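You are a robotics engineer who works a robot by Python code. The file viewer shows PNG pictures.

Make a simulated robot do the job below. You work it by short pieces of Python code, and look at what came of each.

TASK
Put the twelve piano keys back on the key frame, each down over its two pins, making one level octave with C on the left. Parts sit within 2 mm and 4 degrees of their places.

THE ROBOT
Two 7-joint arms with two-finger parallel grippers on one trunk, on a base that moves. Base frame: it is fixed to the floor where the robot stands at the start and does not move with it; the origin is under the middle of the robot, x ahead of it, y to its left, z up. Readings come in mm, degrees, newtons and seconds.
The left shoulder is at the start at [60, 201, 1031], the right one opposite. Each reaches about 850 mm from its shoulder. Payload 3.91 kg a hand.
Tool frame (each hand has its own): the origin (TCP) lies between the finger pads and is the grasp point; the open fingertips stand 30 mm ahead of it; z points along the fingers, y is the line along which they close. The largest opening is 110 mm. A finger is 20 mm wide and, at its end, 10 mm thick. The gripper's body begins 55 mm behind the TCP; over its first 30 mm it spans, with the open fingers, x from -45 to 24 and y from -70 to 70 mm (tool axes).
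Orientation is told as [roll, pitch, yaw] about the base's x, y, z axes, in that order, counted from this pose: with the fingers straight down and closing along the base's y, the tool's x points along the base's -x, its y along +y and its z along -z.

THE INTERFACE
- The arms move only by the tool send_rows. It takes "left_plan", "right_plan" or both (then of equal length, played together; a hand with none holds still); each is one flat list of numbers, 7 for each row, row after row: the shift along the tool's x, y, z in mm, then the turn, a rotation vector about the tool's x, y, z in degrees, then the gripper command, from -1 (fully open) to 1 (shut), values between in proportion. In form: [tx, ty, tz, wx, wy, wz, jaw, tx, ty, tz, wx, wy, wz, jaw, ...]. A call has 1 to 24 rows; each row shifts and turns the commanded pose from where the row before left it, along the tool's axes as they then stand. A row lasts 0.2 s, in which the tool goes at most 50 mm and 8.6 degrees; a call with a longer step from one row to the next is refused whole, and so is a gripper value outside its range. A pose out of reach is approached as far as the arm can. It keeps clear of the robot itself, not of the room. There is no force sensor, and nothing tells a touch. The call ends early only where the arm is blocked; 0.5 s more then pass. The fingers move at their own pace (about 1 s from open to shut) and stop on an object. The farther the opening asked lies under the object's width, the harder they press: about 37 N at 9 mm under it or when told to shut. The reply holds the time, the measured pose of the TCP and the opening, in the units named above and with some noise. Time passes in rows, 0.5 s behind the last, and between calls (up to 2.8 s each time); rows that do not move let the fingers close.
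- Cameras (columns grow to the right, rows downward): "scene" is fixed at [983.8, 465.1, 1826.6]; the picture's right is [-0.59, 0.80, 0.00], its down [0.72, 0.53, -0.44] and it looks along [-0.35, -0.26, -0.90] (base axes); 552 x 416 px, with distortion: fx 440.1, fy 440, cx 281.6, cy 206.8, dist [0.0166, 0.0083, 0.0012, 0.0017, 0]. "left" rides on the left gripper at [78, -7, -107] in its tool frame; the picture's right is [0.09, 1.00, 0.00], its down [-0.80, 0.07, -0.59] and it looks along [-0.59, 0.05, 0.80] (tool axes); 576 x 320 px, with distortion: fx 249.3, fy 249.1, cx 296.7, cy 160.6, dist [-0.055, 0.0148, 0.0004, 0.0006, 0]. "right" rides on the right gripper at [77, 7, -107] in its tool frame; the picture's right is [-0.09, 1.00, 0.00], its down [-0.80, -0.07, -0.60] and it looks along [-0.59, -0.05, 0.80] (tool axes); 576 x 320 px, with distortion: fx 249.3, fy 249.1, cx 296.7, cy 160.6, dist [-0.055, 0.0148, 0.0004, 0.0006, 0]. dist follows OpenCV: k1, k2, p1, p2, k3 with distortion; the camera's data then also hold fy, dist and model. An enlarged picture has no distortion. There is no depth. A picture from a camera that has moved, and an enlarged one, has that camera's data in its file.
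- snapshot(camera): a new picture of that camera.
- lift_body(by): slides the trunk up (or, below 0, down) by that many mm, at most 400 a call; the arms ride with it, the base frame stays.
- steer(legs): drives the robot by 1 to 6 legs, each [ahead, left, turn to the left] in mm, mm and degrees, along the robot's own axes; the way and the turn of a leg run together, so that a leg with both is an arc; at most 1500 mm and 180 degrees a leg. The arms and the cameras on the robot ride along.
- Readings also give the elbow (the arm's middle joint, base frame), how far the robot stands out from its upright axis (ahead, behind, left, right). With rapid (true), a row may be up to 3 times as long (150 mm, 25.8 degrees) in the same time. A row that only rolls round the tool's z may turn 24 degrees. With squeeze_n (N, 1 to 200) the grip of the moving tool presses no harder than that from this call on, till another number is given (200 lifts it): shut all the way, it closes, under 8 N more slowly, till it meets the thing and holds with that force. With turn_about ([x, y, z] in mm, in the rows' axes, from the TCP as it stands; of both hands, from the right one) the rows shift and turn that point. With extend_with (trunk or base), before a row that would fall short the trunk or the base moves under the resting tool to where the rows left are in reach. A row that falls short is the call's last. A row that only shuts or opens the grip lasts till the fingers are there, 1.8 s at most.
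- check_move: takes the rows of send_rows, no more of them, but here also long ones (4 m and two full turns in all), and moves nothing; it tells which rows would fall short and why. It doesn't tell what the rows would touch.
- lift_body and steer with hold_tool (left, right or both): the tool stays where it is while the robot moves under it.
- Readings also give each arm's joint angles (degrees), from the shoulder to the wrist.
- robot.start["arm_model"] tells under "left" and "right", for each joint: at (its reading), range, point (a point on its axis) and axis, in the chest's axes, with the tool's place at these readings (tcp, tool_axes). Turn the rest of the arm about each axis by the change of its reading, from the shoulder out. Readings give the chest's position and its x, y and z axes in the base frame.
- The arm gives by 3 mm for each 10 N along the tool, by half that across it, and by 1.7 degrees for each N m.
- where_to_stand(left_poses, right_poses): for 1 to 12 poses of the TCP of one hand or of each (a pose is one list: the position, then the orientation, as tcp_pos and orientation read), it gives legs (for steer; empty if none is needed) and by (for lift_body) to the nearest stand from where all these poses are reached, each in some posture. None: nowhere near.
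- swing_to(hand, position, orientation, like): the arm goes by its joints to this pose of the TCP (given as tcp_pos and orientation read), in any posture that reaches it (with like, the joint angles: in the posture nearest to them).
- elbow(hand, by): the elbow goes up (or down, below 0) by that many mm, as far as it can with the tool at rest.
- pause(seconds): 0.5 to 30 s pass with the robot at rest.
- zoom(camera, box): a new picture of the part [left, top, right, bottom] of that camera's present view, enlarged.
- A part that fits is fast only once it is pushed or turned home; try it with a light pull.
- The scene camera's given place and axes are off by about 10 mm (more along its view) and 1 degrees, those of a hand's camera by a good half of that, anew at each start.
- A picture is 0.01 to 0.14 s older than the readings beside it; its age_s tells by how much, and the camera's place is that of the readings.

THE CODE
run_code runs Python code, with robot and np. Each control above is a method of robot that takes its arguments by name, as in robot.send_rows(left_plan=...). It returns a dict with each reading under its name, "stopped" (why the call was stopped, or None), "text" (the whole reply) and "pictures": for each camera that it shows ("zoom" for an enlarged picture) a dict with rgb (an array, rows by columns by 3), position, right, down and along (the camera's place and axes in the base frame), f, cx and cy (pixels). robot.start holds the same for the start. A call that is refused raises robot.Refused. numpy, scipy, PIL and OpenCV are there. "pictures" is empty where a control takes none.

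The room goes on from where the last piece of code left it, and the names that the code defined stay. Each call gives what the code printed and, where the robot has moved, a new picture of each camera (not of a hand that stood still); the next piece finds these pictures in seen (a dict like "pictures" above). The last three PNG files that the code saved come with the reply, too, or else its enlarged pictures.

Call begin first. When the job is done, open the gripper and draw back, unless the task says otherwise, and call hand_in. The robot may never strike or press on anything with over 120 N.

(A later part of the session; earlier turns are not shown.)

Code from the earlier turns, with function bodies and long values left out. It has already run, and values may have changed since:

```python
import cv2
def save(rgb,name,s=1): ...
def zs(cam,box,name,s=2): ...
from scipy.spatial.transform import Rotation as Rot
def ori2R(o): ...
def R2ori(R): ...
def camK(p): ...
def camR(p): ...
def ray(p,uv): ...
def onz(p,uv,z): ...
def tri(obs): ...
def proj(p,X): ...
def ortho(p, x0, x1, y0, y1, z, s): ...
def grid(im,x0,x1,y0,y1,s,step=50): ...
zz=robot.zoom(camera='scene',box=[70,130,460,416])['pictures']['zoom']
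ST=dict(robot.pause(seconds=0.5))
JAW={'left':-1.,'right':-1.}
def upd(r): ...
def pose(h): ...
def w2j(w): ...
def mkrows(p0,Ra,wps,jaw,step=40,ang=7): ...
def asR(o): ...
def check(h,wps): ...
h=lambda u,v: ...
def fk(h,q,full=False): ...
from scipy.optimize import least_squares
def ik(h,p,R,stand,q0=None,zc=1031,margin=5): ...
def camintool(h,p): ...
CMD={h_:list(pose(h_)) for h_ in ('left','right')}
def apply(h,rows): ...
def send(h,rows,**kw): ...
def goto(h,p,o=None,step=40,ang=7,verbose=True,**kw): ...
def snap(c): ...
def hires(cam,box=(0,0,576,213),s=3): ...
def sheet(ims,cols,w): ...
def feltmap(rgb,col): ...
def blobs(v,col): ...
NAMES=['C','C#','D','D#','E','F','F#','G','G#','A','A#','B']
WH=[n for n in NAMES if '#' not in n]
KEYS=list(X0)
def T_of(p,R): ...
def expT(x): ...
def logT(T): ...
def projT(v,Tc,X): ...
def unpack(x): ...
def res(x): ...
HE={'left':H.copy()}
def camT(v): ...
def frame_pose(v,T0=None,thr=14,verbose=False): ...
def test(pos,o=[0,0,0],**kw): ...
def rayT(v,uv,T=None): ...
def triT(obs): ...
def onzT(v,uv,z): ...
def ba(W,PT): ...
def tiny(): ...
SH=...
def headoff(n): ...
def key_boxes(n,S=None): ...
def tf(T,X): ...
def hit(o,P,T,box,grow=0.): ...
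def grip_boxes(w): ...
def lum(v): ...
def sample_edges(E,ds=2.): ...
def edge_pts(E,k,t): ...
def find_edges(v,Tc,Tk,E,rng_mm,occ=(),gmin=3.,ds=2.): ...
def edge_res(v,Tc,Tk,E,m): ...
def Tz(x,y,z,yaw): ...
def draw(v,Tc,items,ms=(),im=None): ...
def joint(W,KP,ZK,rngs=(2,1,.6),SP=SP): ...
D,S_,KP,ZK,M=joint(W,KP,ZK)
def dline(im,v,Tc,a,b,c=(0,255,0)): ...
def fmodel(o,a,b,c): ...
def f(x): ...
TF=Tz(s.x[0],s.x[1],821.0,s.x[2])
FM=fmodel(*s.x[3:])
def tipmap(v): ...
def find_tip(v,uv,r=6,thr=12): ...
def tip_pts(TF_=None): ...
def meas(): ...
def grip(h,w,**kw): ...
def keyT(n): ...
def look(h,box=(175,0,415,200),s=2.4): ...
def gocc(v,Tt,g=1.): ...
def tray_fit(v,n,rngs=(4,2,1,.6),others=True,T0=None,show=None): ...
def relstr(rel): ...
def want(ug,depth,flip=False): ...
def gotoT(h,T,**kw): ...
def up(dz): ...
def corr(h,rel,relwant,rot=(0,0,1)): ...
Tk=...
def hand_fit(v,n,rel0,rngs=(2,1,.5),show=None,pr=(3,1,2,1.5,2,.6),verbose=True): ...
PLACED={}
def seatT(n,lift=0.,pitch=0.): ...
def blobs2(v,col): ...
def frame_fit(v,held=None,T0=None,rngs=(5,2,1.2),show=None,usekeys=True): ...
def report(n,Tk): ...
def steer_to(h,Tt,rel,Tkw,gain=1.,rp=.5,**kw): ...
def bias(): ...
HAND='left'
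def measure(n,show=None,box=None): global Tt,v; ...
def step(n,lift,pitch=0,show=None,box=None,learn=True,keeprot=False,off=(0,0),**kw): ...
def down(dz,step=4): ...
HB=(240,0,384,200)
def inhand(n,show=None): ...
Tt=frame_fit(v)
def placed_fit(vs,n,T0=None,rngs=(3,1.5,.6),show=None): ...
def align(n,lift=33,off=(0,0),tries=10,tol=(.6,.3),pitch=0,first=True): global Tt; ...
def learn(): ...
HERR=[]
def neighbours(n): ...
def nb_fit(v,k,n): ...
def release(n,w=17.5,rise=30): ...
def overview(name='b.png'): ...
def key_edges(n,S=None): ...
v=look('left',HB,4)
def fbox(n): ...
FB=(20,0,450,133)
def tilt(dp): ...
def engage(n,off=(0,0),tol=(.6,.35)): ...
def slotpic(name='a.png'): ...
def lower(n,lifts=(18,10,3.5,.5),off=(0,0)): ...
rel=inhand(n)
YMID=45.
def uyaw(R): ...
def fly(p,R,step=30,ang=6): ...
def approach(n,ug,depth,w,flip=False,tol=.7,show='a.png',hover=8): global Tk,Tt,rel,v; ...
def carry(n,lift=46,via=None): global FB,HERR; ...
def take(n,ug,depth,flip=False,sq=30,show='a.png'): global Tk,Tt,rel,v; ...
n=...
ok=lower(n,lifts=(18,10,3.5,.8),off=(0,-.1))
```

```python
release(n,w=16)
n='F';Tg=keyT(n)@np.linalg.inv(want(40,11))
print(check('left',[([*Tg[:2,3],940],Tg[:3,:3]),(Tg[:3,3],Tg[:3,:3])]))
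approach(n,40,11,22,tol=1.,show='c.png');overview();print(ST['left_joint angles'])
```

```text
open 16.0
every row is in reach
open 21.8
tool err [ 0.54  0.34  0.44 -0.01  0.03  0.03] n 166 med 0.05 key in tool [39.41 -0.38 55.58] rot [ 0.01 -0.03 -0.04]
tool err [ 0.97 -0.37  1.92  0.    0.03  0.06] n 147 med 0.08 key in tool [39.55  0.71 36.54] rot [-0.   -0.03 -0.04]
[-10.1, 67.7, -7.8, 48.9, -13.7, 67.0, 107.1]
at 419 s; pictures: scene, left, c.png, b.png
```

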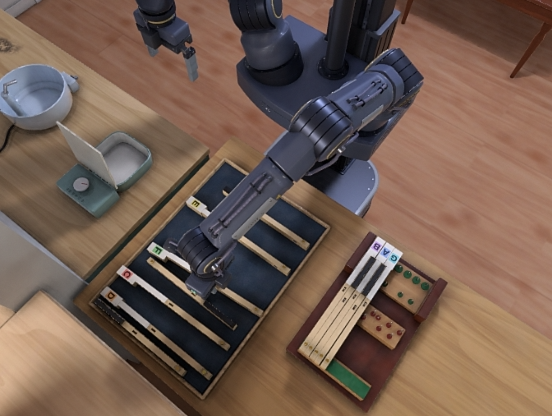

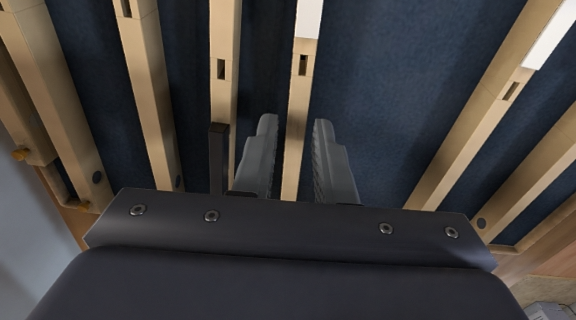

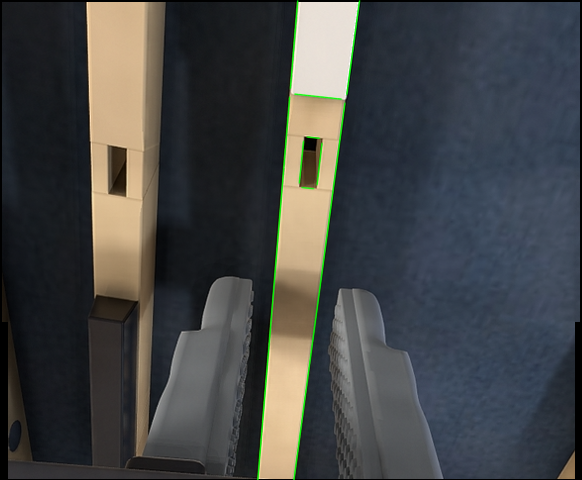

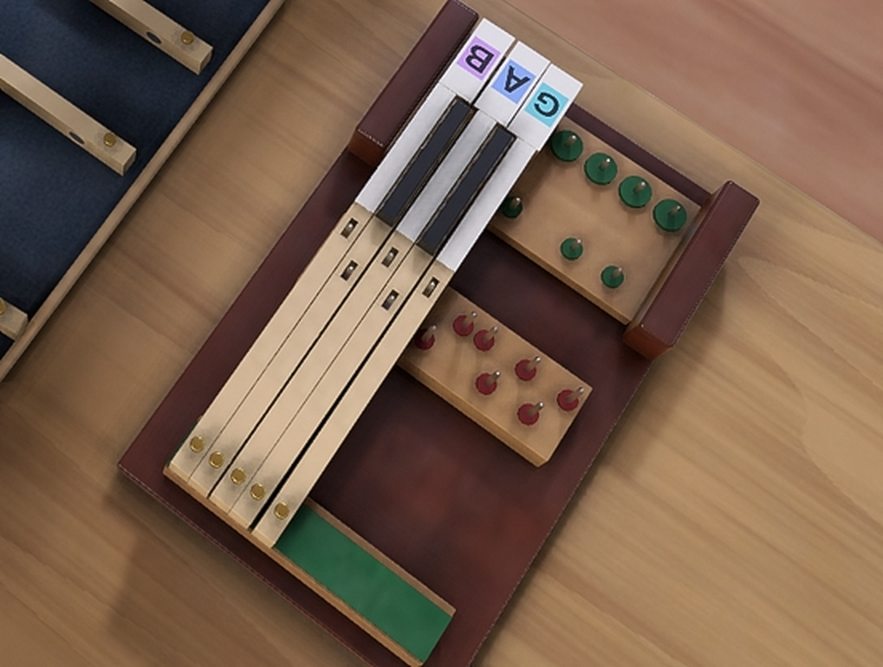

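```python
ok=take(n,40,11)
if ok:
    carry(n);rel=inhand(n)
    ok=engage(n,off=(0,.2));slotpic('c.png')
if ok: ok=lower(n,off=(0.2,.2));slotpic('a.png')
```

```text
tool err [ 0.76 -0.43  1.02  0.01  0.02  0.07] n 133 med 0.09 key in tool [39.77  0.77 19.9 ] rot [-0.01 -0.02 -0.04]
tool err [ 0.85 -0.56  1.92  0.01  0.02  0.07] n 129 med 0.08 key in tool [39.68  0.36 18.28] rot [-0.01 -0.02 -0.04]
grip 11.6
in hand [39.16  0.29 19.35] rot [ 0.1  -0.32  0.22] n 188 med 0.04
frame: tool err [ 1.31  0.1  -1.08  0.21 -0.08  0.32] tips 11 felts 3 med 0.63 bad []
F hole off [-1.25  0.16] lift 47.03 | front off [-1.28  0.89] lift 46.9 | rear v -0.67 | rpy [-0.21 -0.08 -0.31]
in hand [39.1   0.35 19.5 ] rot [ 0.1  -0.18  0.29] n 189 med 0.11
F hole off [-1.24  0.21] lift 46.88 | front off [-1.28  1.08] lift 47.0 | rear v -0.77 | rpy [-0.22  0.05 -0.38]
frame: tool err [ 1.78 -0.63 -0.67 -0.04  0.02  0.17] tips 11 felts 3 med 0.54 bad []
F hole off [-0.54 -0.46] lift 32.66 | front off [-0.52 -0.74] lift 33.0 | rear v -0.15 | rpy [0.03 0.15 0.12]
frame: tool err [ 1.13 -0.53 -0.28 -0.03  0.04  0.18] tips 11 felts 3 med 0.55 bad []
F hole off [0.41 0.03] lift 32.48 | front off [ 0.43 -0.23] lift 32.9 | rear v 0.33 | rpy [0.03 0.17 0.11]
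frame: tool err [ 0.75 -0.78 -0.77 -0.    0.06  0.2 ] tips 11 felts 4 med 0.58 bad []
F hole off [ 0.78 -0.22] lift 26.8 | front off [ 0.79 -0.43] lift 27.2 | rear v 0.02 | rpy [-0.    0.19  0.09]
F hole off [ 0.78 -0.22] lift 26.8 | front off [ 0.79 -0.43] lift 27.2 | rear v 0.02 | rpy [-0.    0.19  0.09]
in hand [39.1   0.37 19.55] rot [ 0.1  -0.06  0.3 ] n 189 med 0.11
frame: tool err [ 0.81 -0.33 -0.07  0.05 -0.01  0.19] tips 11 felts 4 med 0.54 bad []
F hole off [0.47 0.4 ] lift 17.26 | front off [0.48 0.18] lift 17.6 | rear v 0.65 | rpy [-0.05  0.13  0.09]
in hand [39.1   0.38 19.58] rot [ 0.09 -0.05  0.3 ] n 189 med 0.08
frame: tool err [ 0.41 -0.53  0.25  0.05 -0.07  0.2 ] tips 11 felts 4 med 0.52 bad []
F hole off [0.78 0.11] lift 9.64 | front off [ 0.79 -0.1 ] lift 9.8 | rear v 0.34 | rpy [-0.05  0.07  0.09]
in hand [39.09  0.4  19.69] rot [0.09 0.11 0.29] n 188 med 0.08
frame: tool err [ 0.33 -0.31  0.27  0.04 -0.04  0.2 ] tips 12 felts 4 med 0.78 bad ['tbF']
F hole off [0.55 0.38] lift 3.49 | front off [0.56 0.16] lift 3.7 | rear v 0.61 | rpy [-0.04  0.09  0.09]
in hand [39.08  0.4  19.65] rot [ 0.09 -0.09  0.31] n 187 med 0.08
frame: tool err [-0.04 -0.28  0.17  0.01 -0.11  0.19] tips 12 felts 4 med 0.62 bad ['tbF']
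F hole off [0.8  0.35] lift 0.55 | front off [0.81 0.12] lift 0.6 | rear v 0.6 | rpy [-0.01  0.02  0.1 ]
in hand [39.09  0.41 19.71] rot [ 0.1  -0.33  0.34] n 186 med 0.08
at 445 s; pictures: scene, left, b.png, c.png, a.png
```

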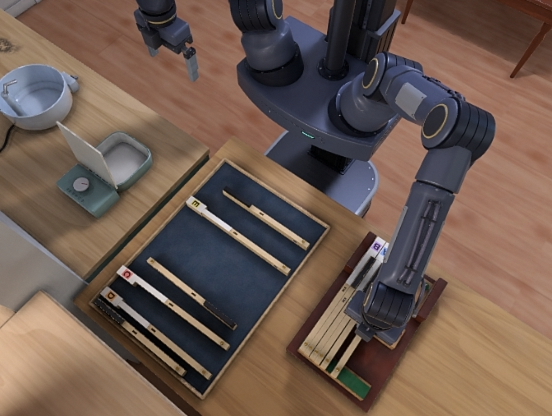

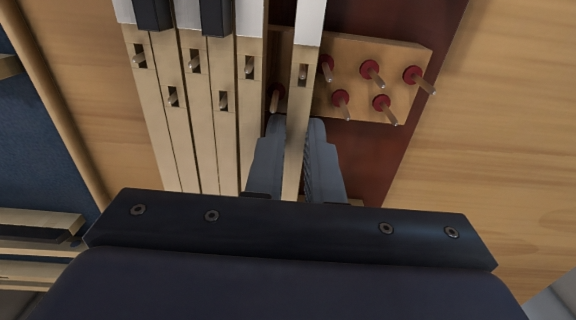

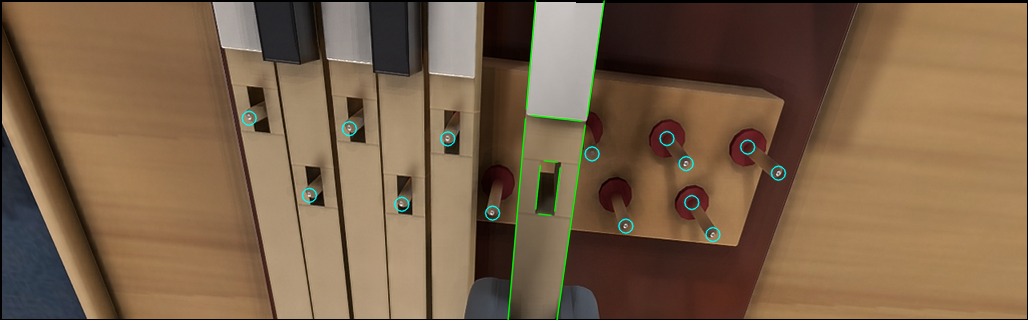

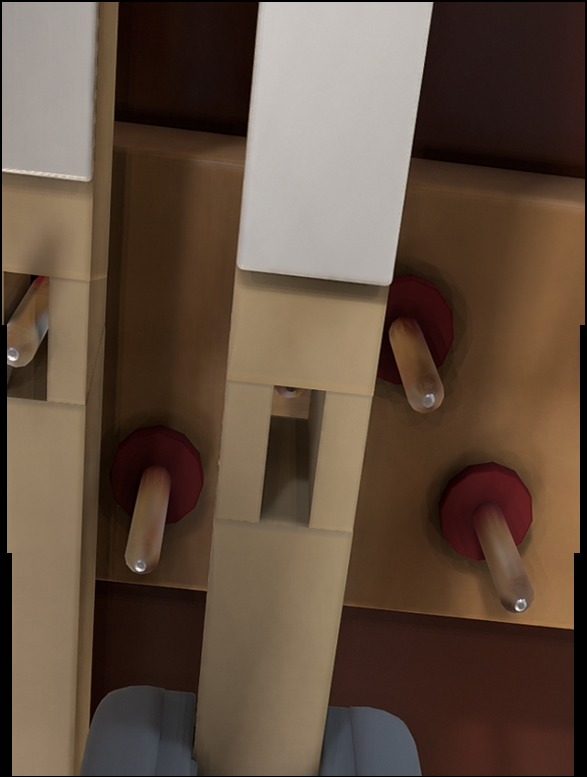

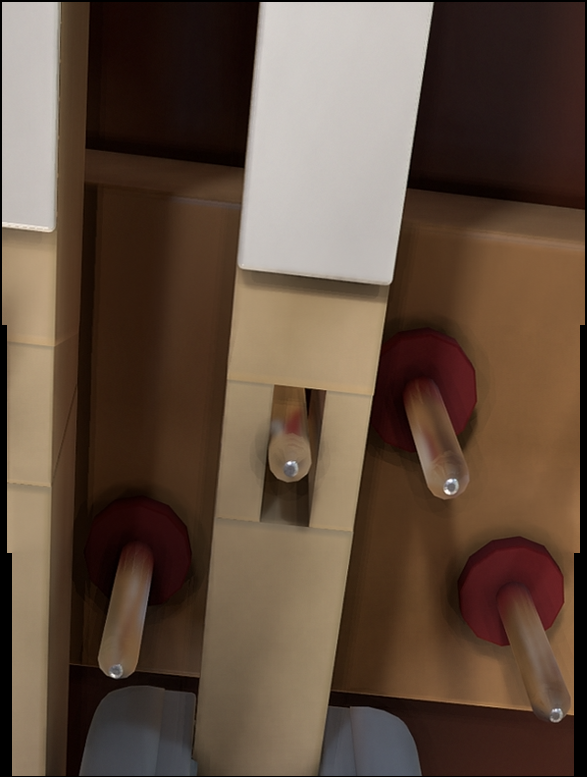

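```python
release(n)
grip('left',60)
goto('left',[600,530,925],[0,0,0],verbose=False);v=look('left',(170,0,410,133),4);frame_fit(v)
im=draw(v,v['T'],[(seatT('E'),key_edges('E'))]);save(im,'a.png')
for k in ('F','G'): placed_fit([v],k)
goto('left',[702,70,930],[0,0,90],verbose=False);goto('left',[702,70,890],[0,0,90],verbose=False)
v=look('left',(220,0,364,133),4);Tt,Tk,rel=tray_fit(v,'E');save(np.hstack([v['rgb'],draw(v,Tt@HE['left'],[(Tk,key_edges('E'))])]),'b.png')
```

```text
open 17.8
frame: tool err [ 0.88  0.35  1.35  0.31  0.06 -0.01] tips 6 felts 3 med 0.52 bad []
   n [92] med 0.21 F hole off [-0.24  0.11] lift -1.61 | front off [-0.23 -0.03] lift -0.2 | rear v 0.26 | rpy [-0.09  0.61  0.06]
   n [84] med 0.27 G hole off [-0.52 -1.36] lift -5.98 | front off [-0.51 -0.09] lift -2.9 | rear v -2.79 | rpy [-0.17  1.31 -0.54]
tool err [ 0.    2.77 -1.35 -0.01  0.01  0.16] n 97 med 0.04 key in tool [-68.79  -3.24  87.4 ] rot [ 0.01 -0.01 -0.42]
at 457 s; pictures: scene, left, a.png, b.png
```

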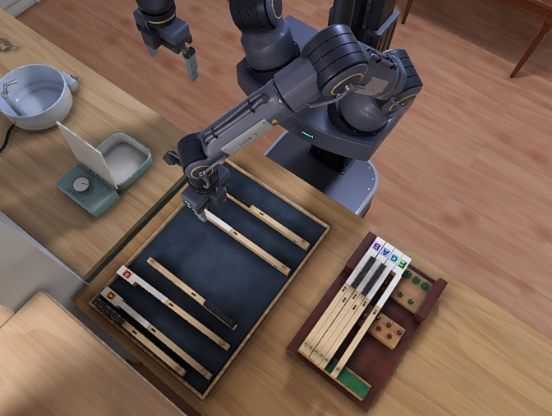

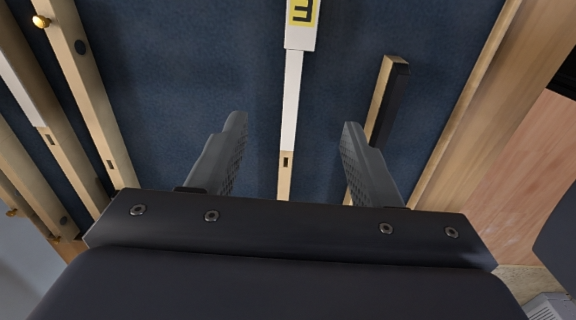

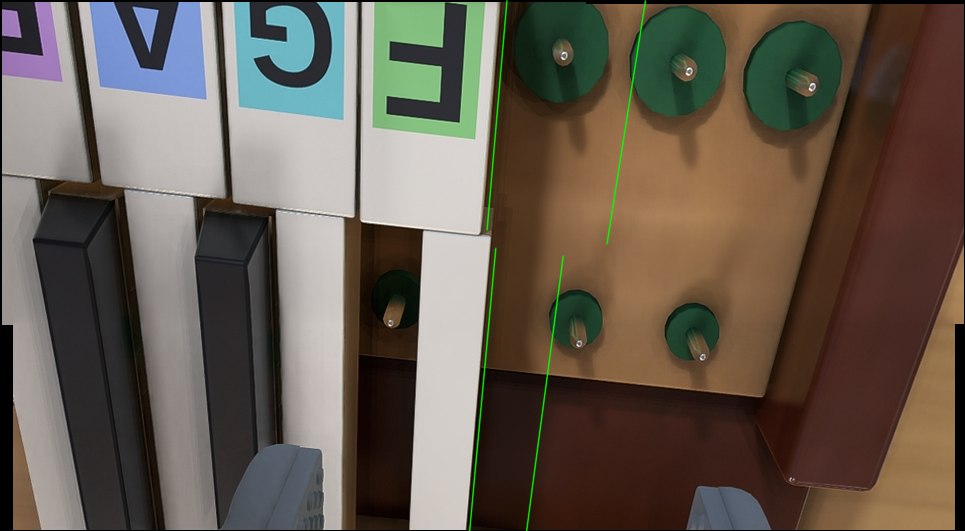

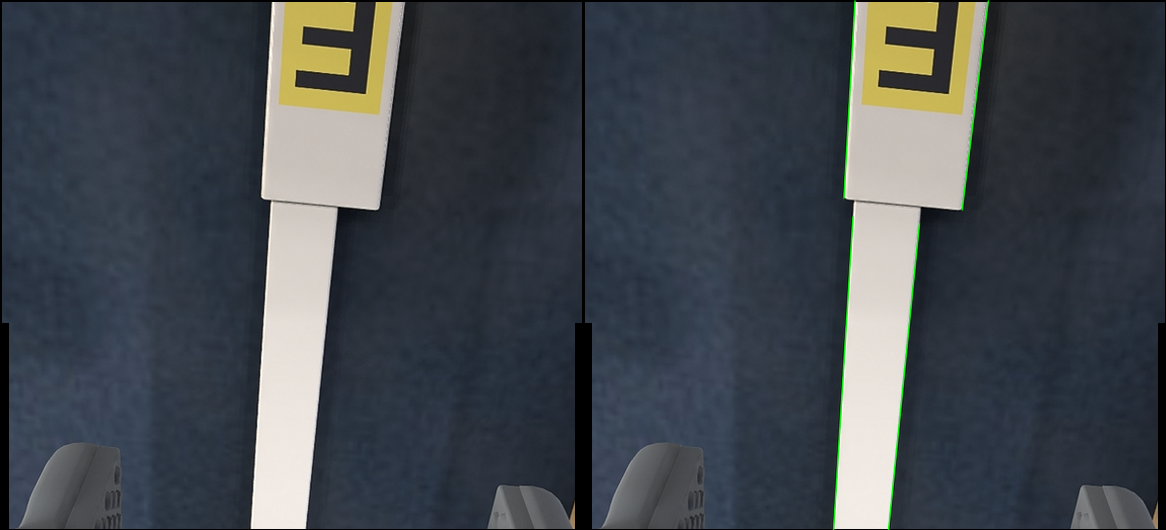

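```python
n='E';approach(n,40,5.5,22,tol=1.,show=None)
ok=take(n,40,5.5)
if ok:
    carry(n);rel=inhand(n)
    ok=engage(n,off=(-.4,.4));slotpic('c.png')
```

```text
open 21.7
tool err [ 1.65  1.06 -0.05 -0.01  0.06 -0.03] n 169 med 0.03 key in tool [38.28 -1.08 56.09] rot [ 0.01 -0.06  0.04]
tool err [ 1.52  1.54  0.53 -0.01  0.04 -0.07] n 152 med 0.06 key in tool [40.1  -0.45 37.44] rot [ 0.01 -0.04  0.05]
tool err [ 0.63  1.42  0.96 -0.01  0.05 -0.07] n 139 med 0.07 key in tool [41.01 -0.34 24.08] rot [ 0.01 -0.05  0.05]
grip 12.0
in hand [41.58  0.32 24.32] rot [ 0.1  -0.11  0.28] n 193 med 0.07
frame: tool err [-0.08 -0.89  0.1   0.15 -0.04  0.37] tips 11 felts 2 med 0.63 bad []
E hole off [ 0.12 -0.74] lift 45.87 | front off [0.14 0.12] lift 45.8 | rear v -1.71 | rpy [-0.15 -0.04 -0.37]
in hand [41.38  0.43 25.26] rot [0.08 0.08 0.28] n 178 med 0.09
E hole off [ 0.25 -0.63] lift 44.92 | front off [0.27 0.23] lift 45.3 | rear v -1.61 | rpy [-0.13  0.15 -0.37]
frame: tool err [-0.05 -0.21  0.34  0.24 -0.03  0.26] tips 11 felts 2 med 0.77 bad []
E hole off [-0.44  0.92] lift 32.77 | front off [-0.44  0.73] lift 33.1 | rear v 1.14 | rpy [-0.22  0.16  0.08]
frame: tool err [-0.02  0.03  0.47  0.23 -0.05  0.24] tips 11 felts 2 med 0.57 bad []
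E hole off [-0.43  0.85] lift 32.76 | front off [-0.43  0.6 ] lift 33.1 | rear v 1.14 | rpy [-0.21  0.14  0.11]
frame: tool err [-0.8  -0.63 -0.16  0.22 -0.03  0.25] tips 11 felts 2 med 0.57 bad []
E hole off [0.35 0.01] lift 33.51 | front off [ 0.34 -0.21] lift 33.9 | rear v 0.26 | rpy [-0.2   0.17  0.1 ]
frame: tool err [-1.07 -0.76 -0.38  0.23 -0.03  0.26] tips 11 felts 2 med 0.74 bad []
E hole off [0.34 0.03] lift 33.53 | front off [ 0.34 -0.18] lift 33.9 | rear v 0.27 | rpy [-0.21  0.16  0.09]
frame: tool err [-0.02 -0.64  0.59  0.23 -0.08  0.22] tips 11 felts 2 med 0.79 bad []
E hole off [-0.95  0.25] lift 32.34 | front off [-0.96 -0.06] lift 32.6 | rear v 0.59 | rpy [-0.21  0.12  0.13]
frame: tool err [-0.49 -0.85  0.32  0.25 -0.01  0.24] tips 11 felts 2 med 0.9 bad []
E hole off [-0.53  0.04] lift 26.62 | front off [-0.54 -0.21] lift 27.0 | rear v 0.32 | rpy [-0.24  0.18  0.11]
at 484 s; pictures: scene, left, a.png, b.png, c.png
```

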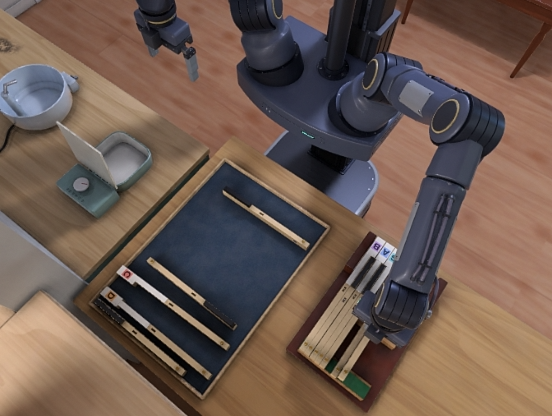

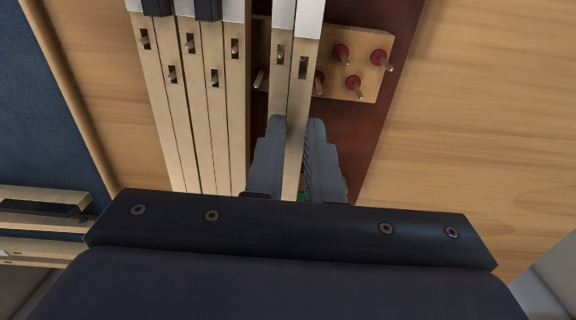

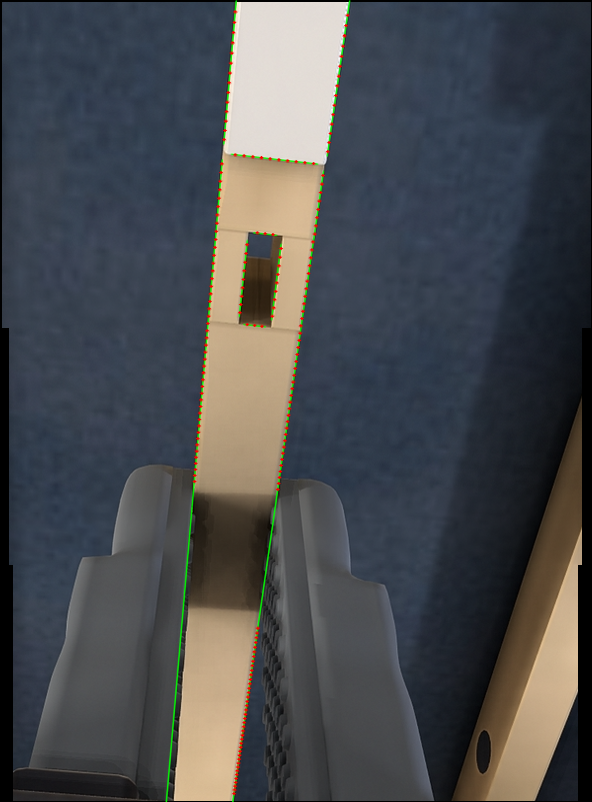

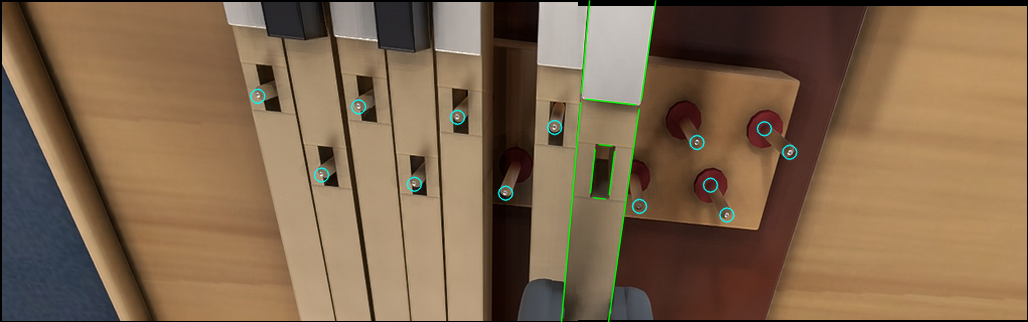

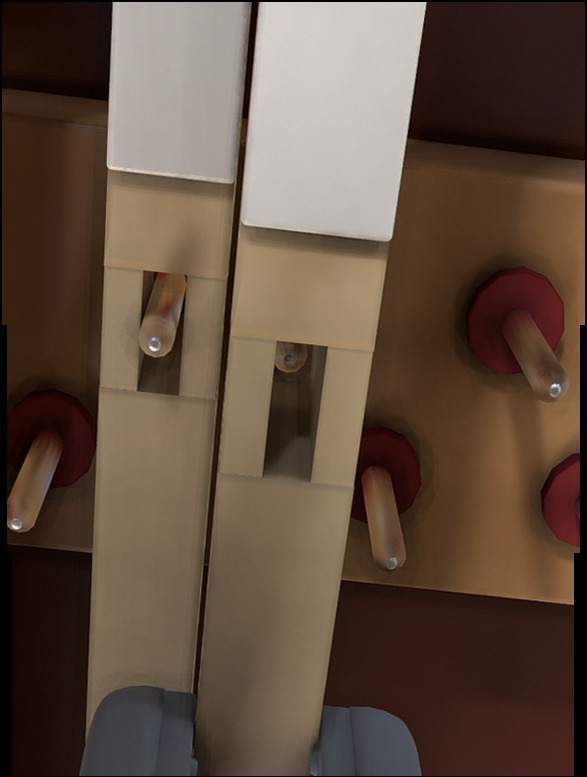

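```python
ims=[look(HAND,(255,0,351,130),6)['rgb'][:770,:580]]
ok=lower(n,lifts=(18,12),off=(-.4,.35));ims.append(look(HAND,(255,0,351,130),6)['rgb'][:770,:580])
if ok: ok=lower(n,lifts=(6.8,),off=(-.4,.3));ims.append(look(HAND,(255,0,351,130),6)['rgb'][:770,:580])
save(np.hstack(ims),'a.png',.8);overview()
```

```text
E hole off [-0.53  0.04] lift 26.62 | front off [-0.54 -0.21] lift 27.0 | rear v 0.32 | rpy [-0.24  0.18  0.11]
in hand [41.53  0.36 24.41] rot [ 0.08 -0.11  0.33] n 193 med 0.08
frame: tool err [-0.17 -0.69  0.53  0.41 -0.19  0.25] tips 11 felts 3 med 0.67 bad ['tbD']
E hole off [-0.64  0.23] lift 17.66 | front off [-0.64  0.01] lift 17.6 | rear v 0.48 | rpy [-0.39  0.    0.1 ]
in hand [41.51  0.38 24.55] rot [ 0.08 -0.07  0.33] n 192 med 0.07
frame: tool err [-0.15 -0.45 -0.54  0.47 -0.1   0.2 ] tips 11 felts 3 med 0.72 bad []
E hole off [-0.61  0.43] lift 13.13 | front off [-0.62  0.08] lift 13.3 | rear v 0.83 | rpy [-0.45  0.09  0.15]
in hand [41.48  0.38 24.73] rot [0.08 0.02 0.3 ] n 194 med 0.07
E hole off [-0.61  0.43] lift 13.13 | front off [-0.62  0.08] lift 13.3 | rear v 0.83 | rpy [-0.45  0.09  0.15]
in hand [41.48  0.37 24.76] rot [0.08 0.04 0.29] n 194 med 0.08
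frame: tool err [-0.08 -0.5  -0.61  0.38 -0.17  0.18] tips 12 felts 3 med 0.96 bad ['tbD', 'tbE']
E hole off [-0.52  0.38] lift 6.81 | front off [-0.52 -0.  ] lift 6.8 | rear v 0.81 | rpy [-0.36  0.02  0.17]
in hand [41.46  0.38 24.84] rot [ 0.08 -0.03  0.29] n 194 med 0.08
at 492 s; pictures: scene, left, a.png, b.png
```

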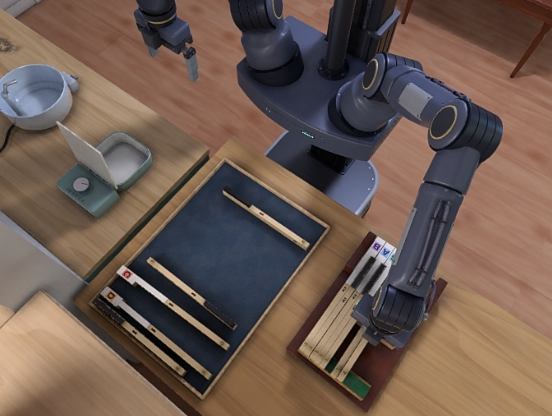

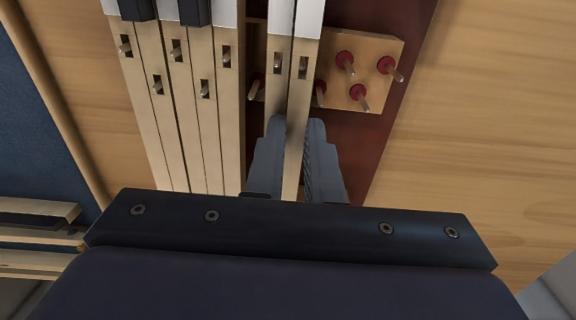

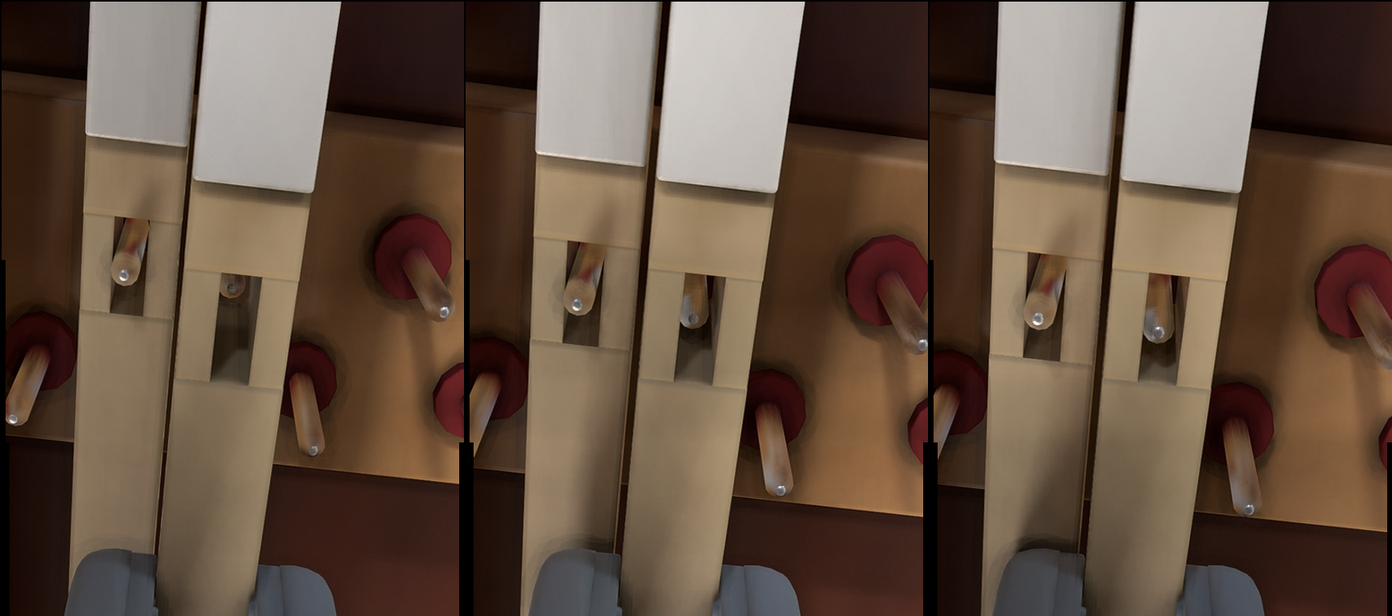

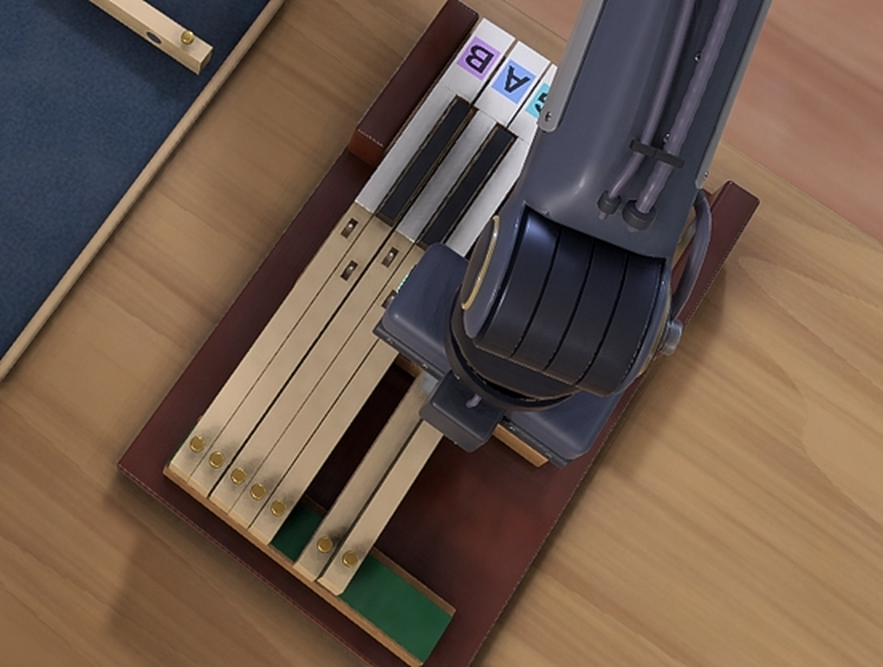

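```python
q=tf(T_of(*CMD[HAND]),[0,0,30]);dR=Rot.from_rotvec(TF[:3,1]*-1.0,degrees=True).as_matrix()
goto(HAND,q+dR@(CMD[HAND][0]-q)+[0,0,-.3],dR@CMD[HAND][1],verbose=False);o=measure(n);inhand(n)
print(grip(HAND,17.5));slotpic('c.png')
PLACED[n]=seatT(n);goto(HAND,CMD[HAND][0]+[0,0,30],step=8,verbose=False);goto(HAND,[*CMD[HAND][0][:2],940],verbose=False)
grip('left',60);goto('left',[590,520,925],[0,0,0],verbose=False);v=look('left',(150,0,410,200),3);save(v['rgb'],'a.png')
n='k2';approach(n,-50,-4.5,22,flip=True,hover=19,tol=1.,show=None);overview()
```

```text
frame: tool err [-0.12 -0.63 -0.92  0.21 -0.11  0.18] tips 12 felts 3 med 0.79 bad []
E hole off [-0.24  0.39] lift 6.16 | front off [-0.23  0.01] lift 4.0 | rear v 0.81 | rpy [-0.19 -0.92  0.16]
in hand [41.45  0.39 24.85] rot [ 0.08 -0.13  0.3 ] n 194 med 0.08
17.5
open 21.8
tool err [ 1.91 -1.3   1.42  0.01 -0.   -0.04] n 69 med 0.09 key in tool [48.07  1.37 65.58] rot [-0.01  0.    0.05]
tool err [ 0.82 -2.77  1.52  0.01  0.    0.34] n 66 med 0.07 key in tool [51.1   1.14 48.9 ] rot [-0.01 -0.   -0.41]
tool err [ 0.66 -2.06  0.74  0.01  0.    0.1 ] n 67 med 0.08 key in tool [50.63 -0.   49.74] rot [-0.01 -0.    0.08]
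at 510 s; pictures: scene, left, c.png, a.png, b.png
```

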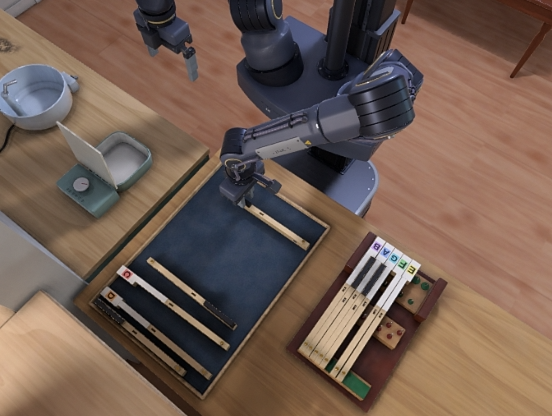

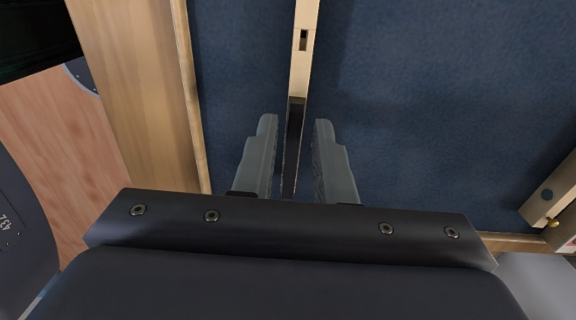

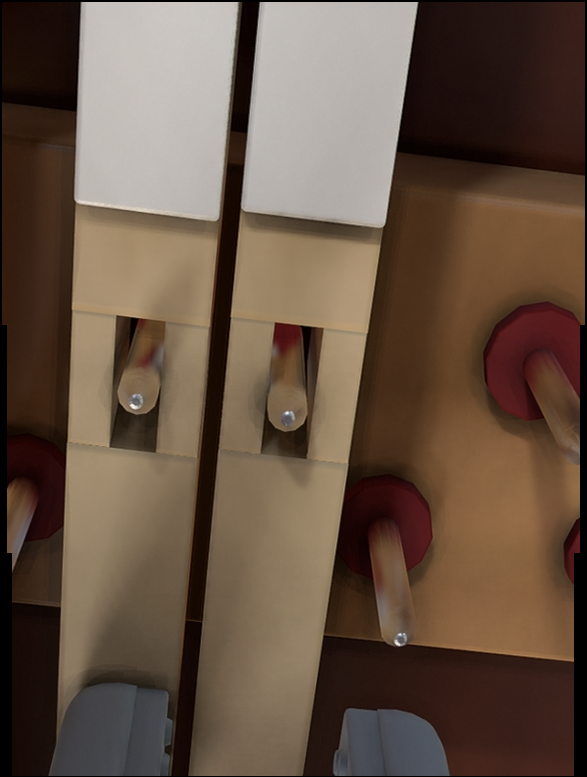

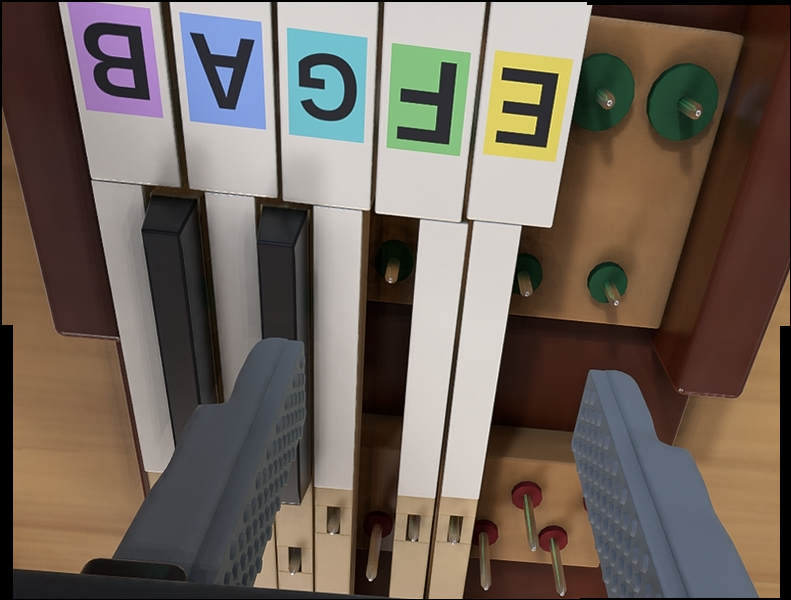

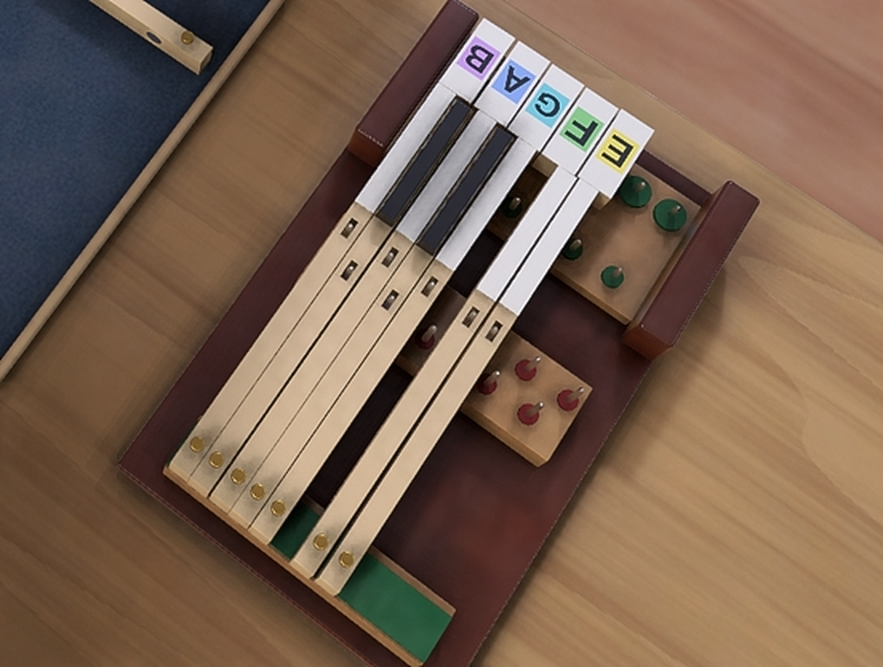

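```python
KP0={'B':[662.859,138.589,90.262],'E':[702.615,138.761,90.232],'A':[756.248,134.929,89.588],'G':[580.529,138.159,90.253],'k2':[620.591,158.493,90.253],'k3':[727.837,136.975,90.201],'F':[834.385,148.121,94.7]}
TS0=T_of(zz['position'],Rot.from_matrix(camR(zz)).as_matrix())
# hand-picked slots in the start zoom (box 160,150,335,282) and felts from the start zoom of the frame
zb_=robot.zoom(camera='scene',box=[160,150,335,282])['pictures']['zoom'];za_=robot.zoom(camera='scene',box=[335,228,455,318])['pictures']['zoom'];zc_=robot.zoom(camera='scene',box=[85,230,290,400])['pictures']['zoom']
hh=lambda u,v:np.array([(u+.5)/2-.5,(v+.5)/2-.5])
obs=[(zb_,[*KP0[k][:2],ZK],hh(*uv)) for k,uv in dict(G=(661,306),k2=(640,404),B=(536,452),E=(475,524),k3=(430,571),A=(380,622),F=(275,797)).items()]
for k,uv in {'fB':(366,200),'fA':(448,251),'fG':(525,304),'fF':(605,357),'fE':(685,411),'fD':(765,465),'fC':(847,520),'fA#':(292,375),'fG#':(384,438),'fF#':(476,500),'fD#':(619,598),'fC#':(713,665),'bB':(87,562),'bA':(183,629),'bG':(277,697),'bF':(374,765),'bA#':(89,660),'bG#':(185,729)}.items():
    obs.append((za_,tip_pts()[KEYS.index(k)],hh(*uv)))
f=lambda x:np.r_[np.concatenate([projT(z,TS0@expT(x),P)-uv for z,P,uv in obs])/.6,x/[8,8,12,1,1,1]]
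s=least_squares(f,np.zeros(6),loss='soft_l1');TS=TS0@expT(s.x);print(s.x,TS[:3,3],abs(s.fun[:-6]).max()*.6)
def orthoT(v,Tc,Tp,u0,u1,v0,v1,s):
    us=u1-(np.arange(int((u1-u0)*s))+.5)/s;vs=v1-(np.arange(int((v1-v0)*s))+.5)/s
    U,V_=np.meshgrid(us,vs,indexing='ij');uv=projT(v,Tc,tf(Tp,np.stack([U,V_,0*U],-1))).astype(np.float32)
    return cv2.remap(v['rgb'],uv[...,0],uv[...,1],cv2.INTER_CUBIC)
def scene_frame(show='a.png',z=23.4):
    v=hires('scene',(290,228,440,400),5);v['T']=TS
    im=orthoT(v,TS,TF@up(z),-170,180,-100,100,3.)
    for n_ in NAMES:
        for s_ in (1,-1):
            c=int(round((100-FM['b'+n_][1]-s_*SH['hw'])*3-.5));im[25:36,c]=(255,0,0);im[400:410,c]=(255,0,0)
    if show: save(im,show)
    return v
vs_=scene_frame()
def tails(v,ks):
    out={}
    for k in ks:
        E=[e for e in key_edges(k) if e[4] in('wood','tail','head')];x=np.zeros(2);T0=seatT(k)
        for rg in(1.6,.9,.5):
            m=find_edges(v,v['T'],T0@Tz(0,x[0],0,x[1]),E,rg,[(T,b,-.3) for kk,T in PLACED.items() for b in key_boxes(kk) if kk!=k],gmin=2)
            x=least_squares(lambda x:np.r_[edge_res(v,v['T'],T0@Tz(0,x[0],0,x[1]),E,m)/.5,x/[.5,.4]],x,loss='cauchy').x
        out[k]=(round(x[0],2),round(x[1],2),'rear',round(x[0]+np.radians(x[1])*(166 if k in WH else 146),2))
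    return out
for k,x in tails(vs_,list(PLACED)).items():print(k,*x)
```

```text
[-4.853 -6.487  5.596 -0.667  1.28  -0.829] [ 980.024  456.268 1824.437] 2.8706472802112444
B -0.13 0.27 rear 0.66
A 0.02 -0.01 rear 0.0
A# -0.25 0.23 rear 0.35
G -0.47 -0.18 rear -0.99
G# -0.28 -0.01 rear -0.3
F -0.52 -0.19 rear -1.08
E 0.28 0.17 rear 0.77
at 510 s; pictures: a.png
```

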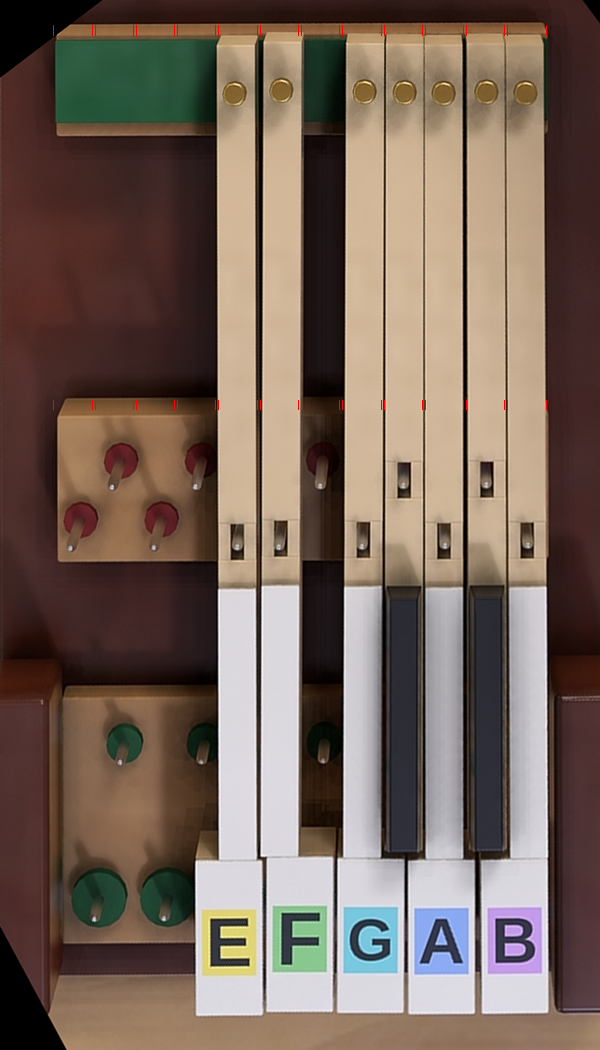

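```python
v=look(HAND);Tt,Tk,rel=tray_fit(v,n)
ok=take(n,-50,-4.5,flip=True)
if ok:
    n='F#';carry(n,via=(700,260,30));print(ST['left_joint angles']);r2=inhand(n)
    ok=engage(n,off=(0,-.4));slotpic('c.png');vs_=scene_frame('b.png',23.4+24)
```

```text
tool err [ 0.65 -2.05  0.73  0.01  0.    0.1 ] n 67 med 0.08 key in tool [50.63 -0.01 49.75] rot [-0.01 -0.    0.08]
tool err [ 1.17 -2.75  0.23  0.01  0.    0.1 ] n 68 med 0.07 key in tool [50.11  0.68 34.99] rot [-0.01 -0.    0.08]
grip 9.7
in hand [50.35  0.24 33.79] rot [ 0.11 -0.07  0.26] n 133 med 0.1
frame: tool err [ 0.2  -0.08  0.64  0.01 -0.77  0.25] tips 11 felts 3 med 0.92 bad []
F# hole off [-0.55 -0.14] lift 44.69 | front off [-0.54  0.31] lift 46.0 | rear v -0.81 | rpy [ 0.01  0.77 -0.26]
[8.3, 29.7, -26.1, 85.7, -5.5, 57.2, 151.7]
in hand [50.24  0.35 34.46] rot [ 0.12 -0.44  0.44] n 119 med 0.22
F# hole off [-0.55 -0.14] lift 44.69 | front off [-0.54  0.31] lift 46.0 | rear v -0.81 | rpy [ 0.01  0.77 -0.26]
frame: tool err [ 0.36  0.08  0.08  0.03 -0.86  0.25] tips 11 felts 3 med 1.09 bad []
F# hole off [ 0.08 -0.53] lift 33.47 | front off [ 0.08 -0.09] lift 33.6 | rear v -1.18 | rpy [ 0.03  0.09 -0.25]
frame: tool err [-0.77  0.11  0.14  0.05 -0.6   0.2 ] tips 11 felts 3 med 0.88 bad ['tbA#', 'tbB']
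F# hole off [-0.8 -0.5] lift 26.45 | front off [-0.8  -0.14] lift 26.2 | rear v -1.04 | rpy [ 0.05 -0.17 -0.21]
at 534 s; pictures: scene, left, a.png, c.png, b.png
```

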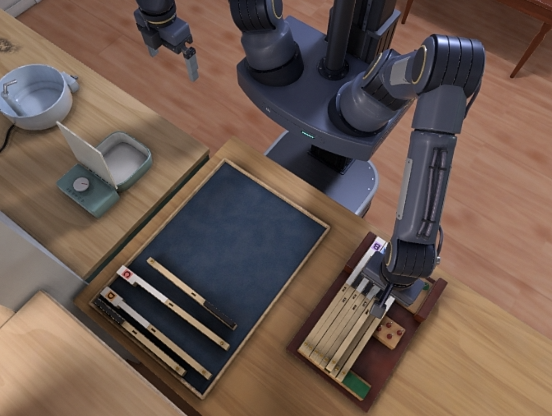

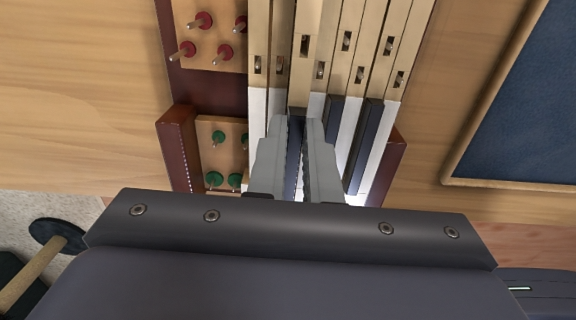

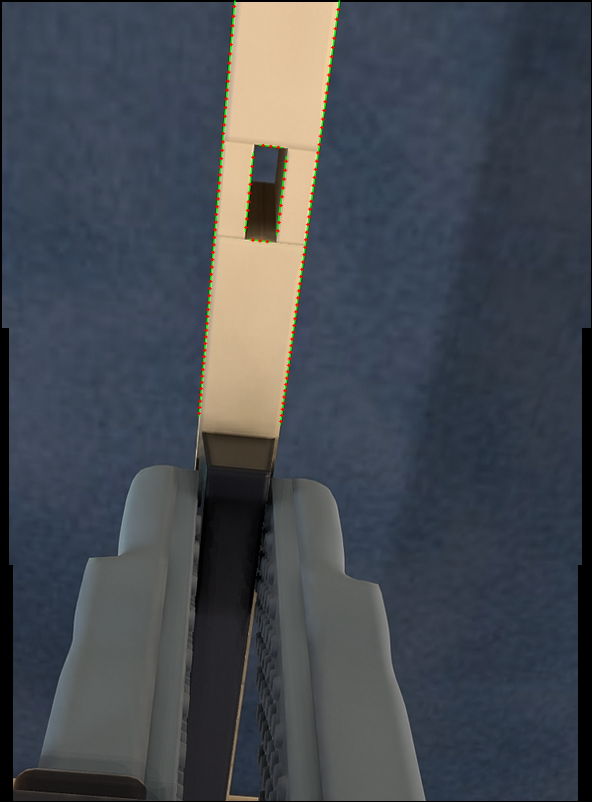

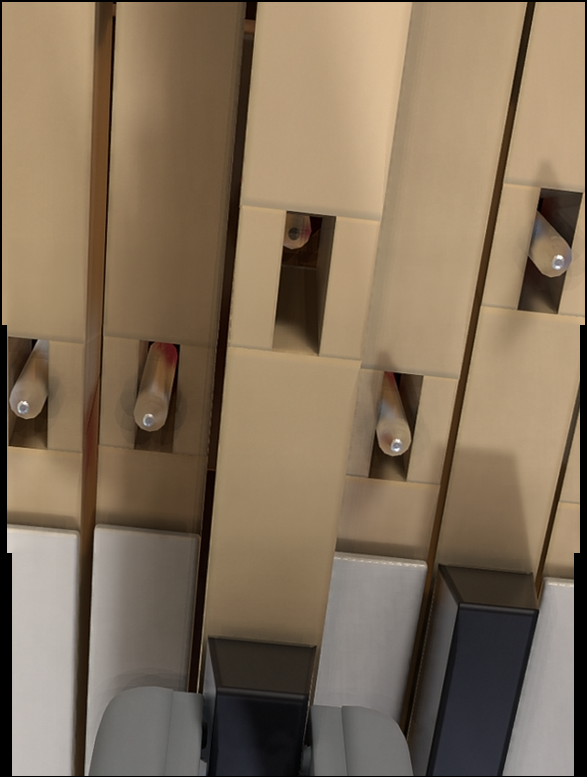

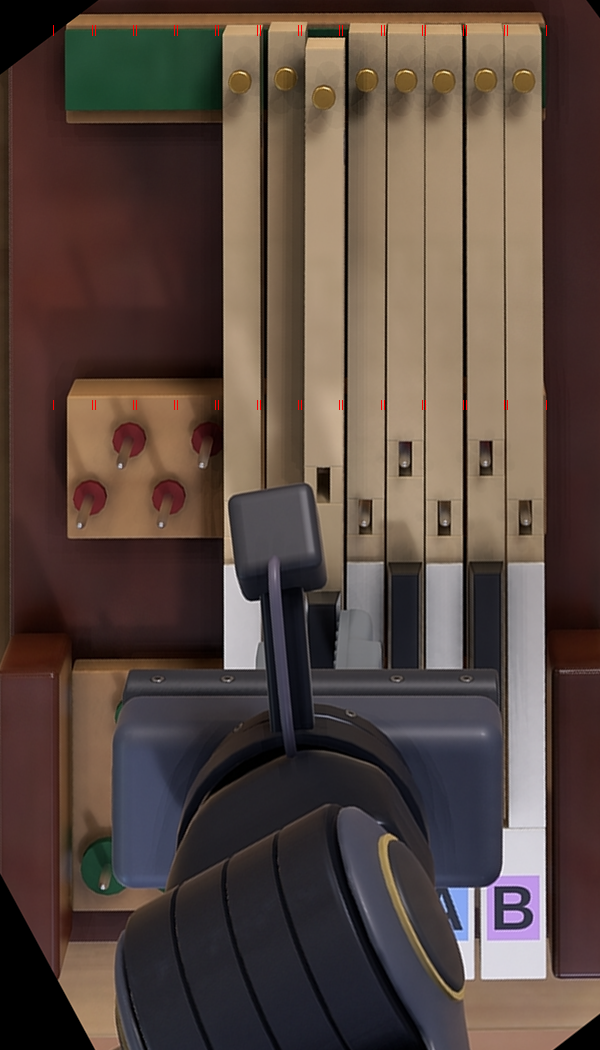

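```python
for i in range(4):
    e=np.clip(np.array([0,-.05])-o_ if False else np.array([0,-.05])-report(n,Tt@rel)[0],-1,1)
    if abs(e[1])<.28: break
    goto(HAND,CMD[HAND][0]+[.6*e[0],.8*e[1],0],verbose=False);o=measure(n)
ok=lower(n,lifts=(19,),off=(0,-.1));vs_=scene_frame('b.png',23.4+19)
if ok: ok=lower(n,lifts=(10,3.5,.8),off=(0,-.1))
slotpic('c.png')
```

```text
F# hole off [-0.8 -0.5] lift 26.45 | front off [-0.8  -0.14] lift 26.2 | rear v -1.04 | rpy [ 0.05 -0.17 -0.21]
frame: tool err [-0.21 -0.05  0.02  0.04 -0.86  0.21] tips 11 felts 3 med 0.85 bad ['tbB']
F# hole off [-0.02  0.01] lift 26.35 | front off [-0.02  0.38] lift 26.5 | rear v -0.54 | rpy [ 0.04  0.1  -0.21]
F# hole off [-0.02  0.01] lift 26.35 | front off [-0.02  0.38] lift 26.5 | rear v -0.54 | rpy [ 0.04  0.1  -0.21]
F# hole off [-0.02  0.01] lift 26.35 | front off [-0.02  0.38] lift 26.5 | rear v -0.54 | rpy [ 0.04  0.1  -0.21]
in hand [50.27  0.34 34.29] rot [ 0.12 -0.07  0.42] n 128 med 0.15
frame: tool err [ 0.36  0.33  0.37  0.08 -0.88  0.16] tips 11 felts 3 med 0.89 bad []
F# hole off [ 0.55 -0.34] lift 18.65 | front off [ 0.55 -0.07] lift 18.8 | rear v -0.75 | rpy [ 0.08  0.11 -0.16]
in hand [50.24  0.33 34.42] rot [ 0.11 -0.4   0.37] n 131 med 0.11
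F# hole off [ 0.55 -0.34] lift 18.65 | front off [ 0.55 -0.07] lift 18.8 | rear v -0.75 | rpy [ 0.08  0.11 -0.16]
in hand [50.24  0.33 34.44] rot [ 0.11 -0.44  0.37] n 131 med 0.1
frame: tool err [ 0.69  0.37  0.34  0.04 -0.95  0.21] tips 11 felts 3 med 0.81 bad []
F# hole off [ 0.53 -0.36] lift 9.96 | front off [0.53 0.02] lift 10.3 | rear v -0.92 | rpy [ 0.03  0.19 -0.21]
in hand [50.18  0.36 34.75] rot [ 0.11 -0.51  0.35] n 133 med 0.08
frame: tool err [ 0.63  0.38  0.08 -0.02 -0.72  0.27] tips 12 felts 3 med 1.64 bad []
F# hole off [ 0.43 -0.33] lift 3.97 | front off [0.43 0.14] lift 3.9 | rear v -1.03 | rpy [-0.02 -0.05 -0.27]
in hand [50.14  0.38 34.91] rot [ 0.11 -0.7   0.37] n 133 med 0.09
frame: tool err [ 1.07  0.57  0.23  0.03 -1.03  0.18] tips 12 felts 3 med 0.85 bad ['tbF#', 'tbA#']
F# hole off [ 0.35 -0.29] lift 0.38 | front off [0.36 0.02] lift 0.8 | rear v -0.76 | rpy [ 0.02  0.26 -0.18]
in hand [50.14  0.37 34.92] rot [ 0.11 -0.65  0.36] n 133 med 0.09
at 543 s; pictures: scene, left, b.png, c.png
```

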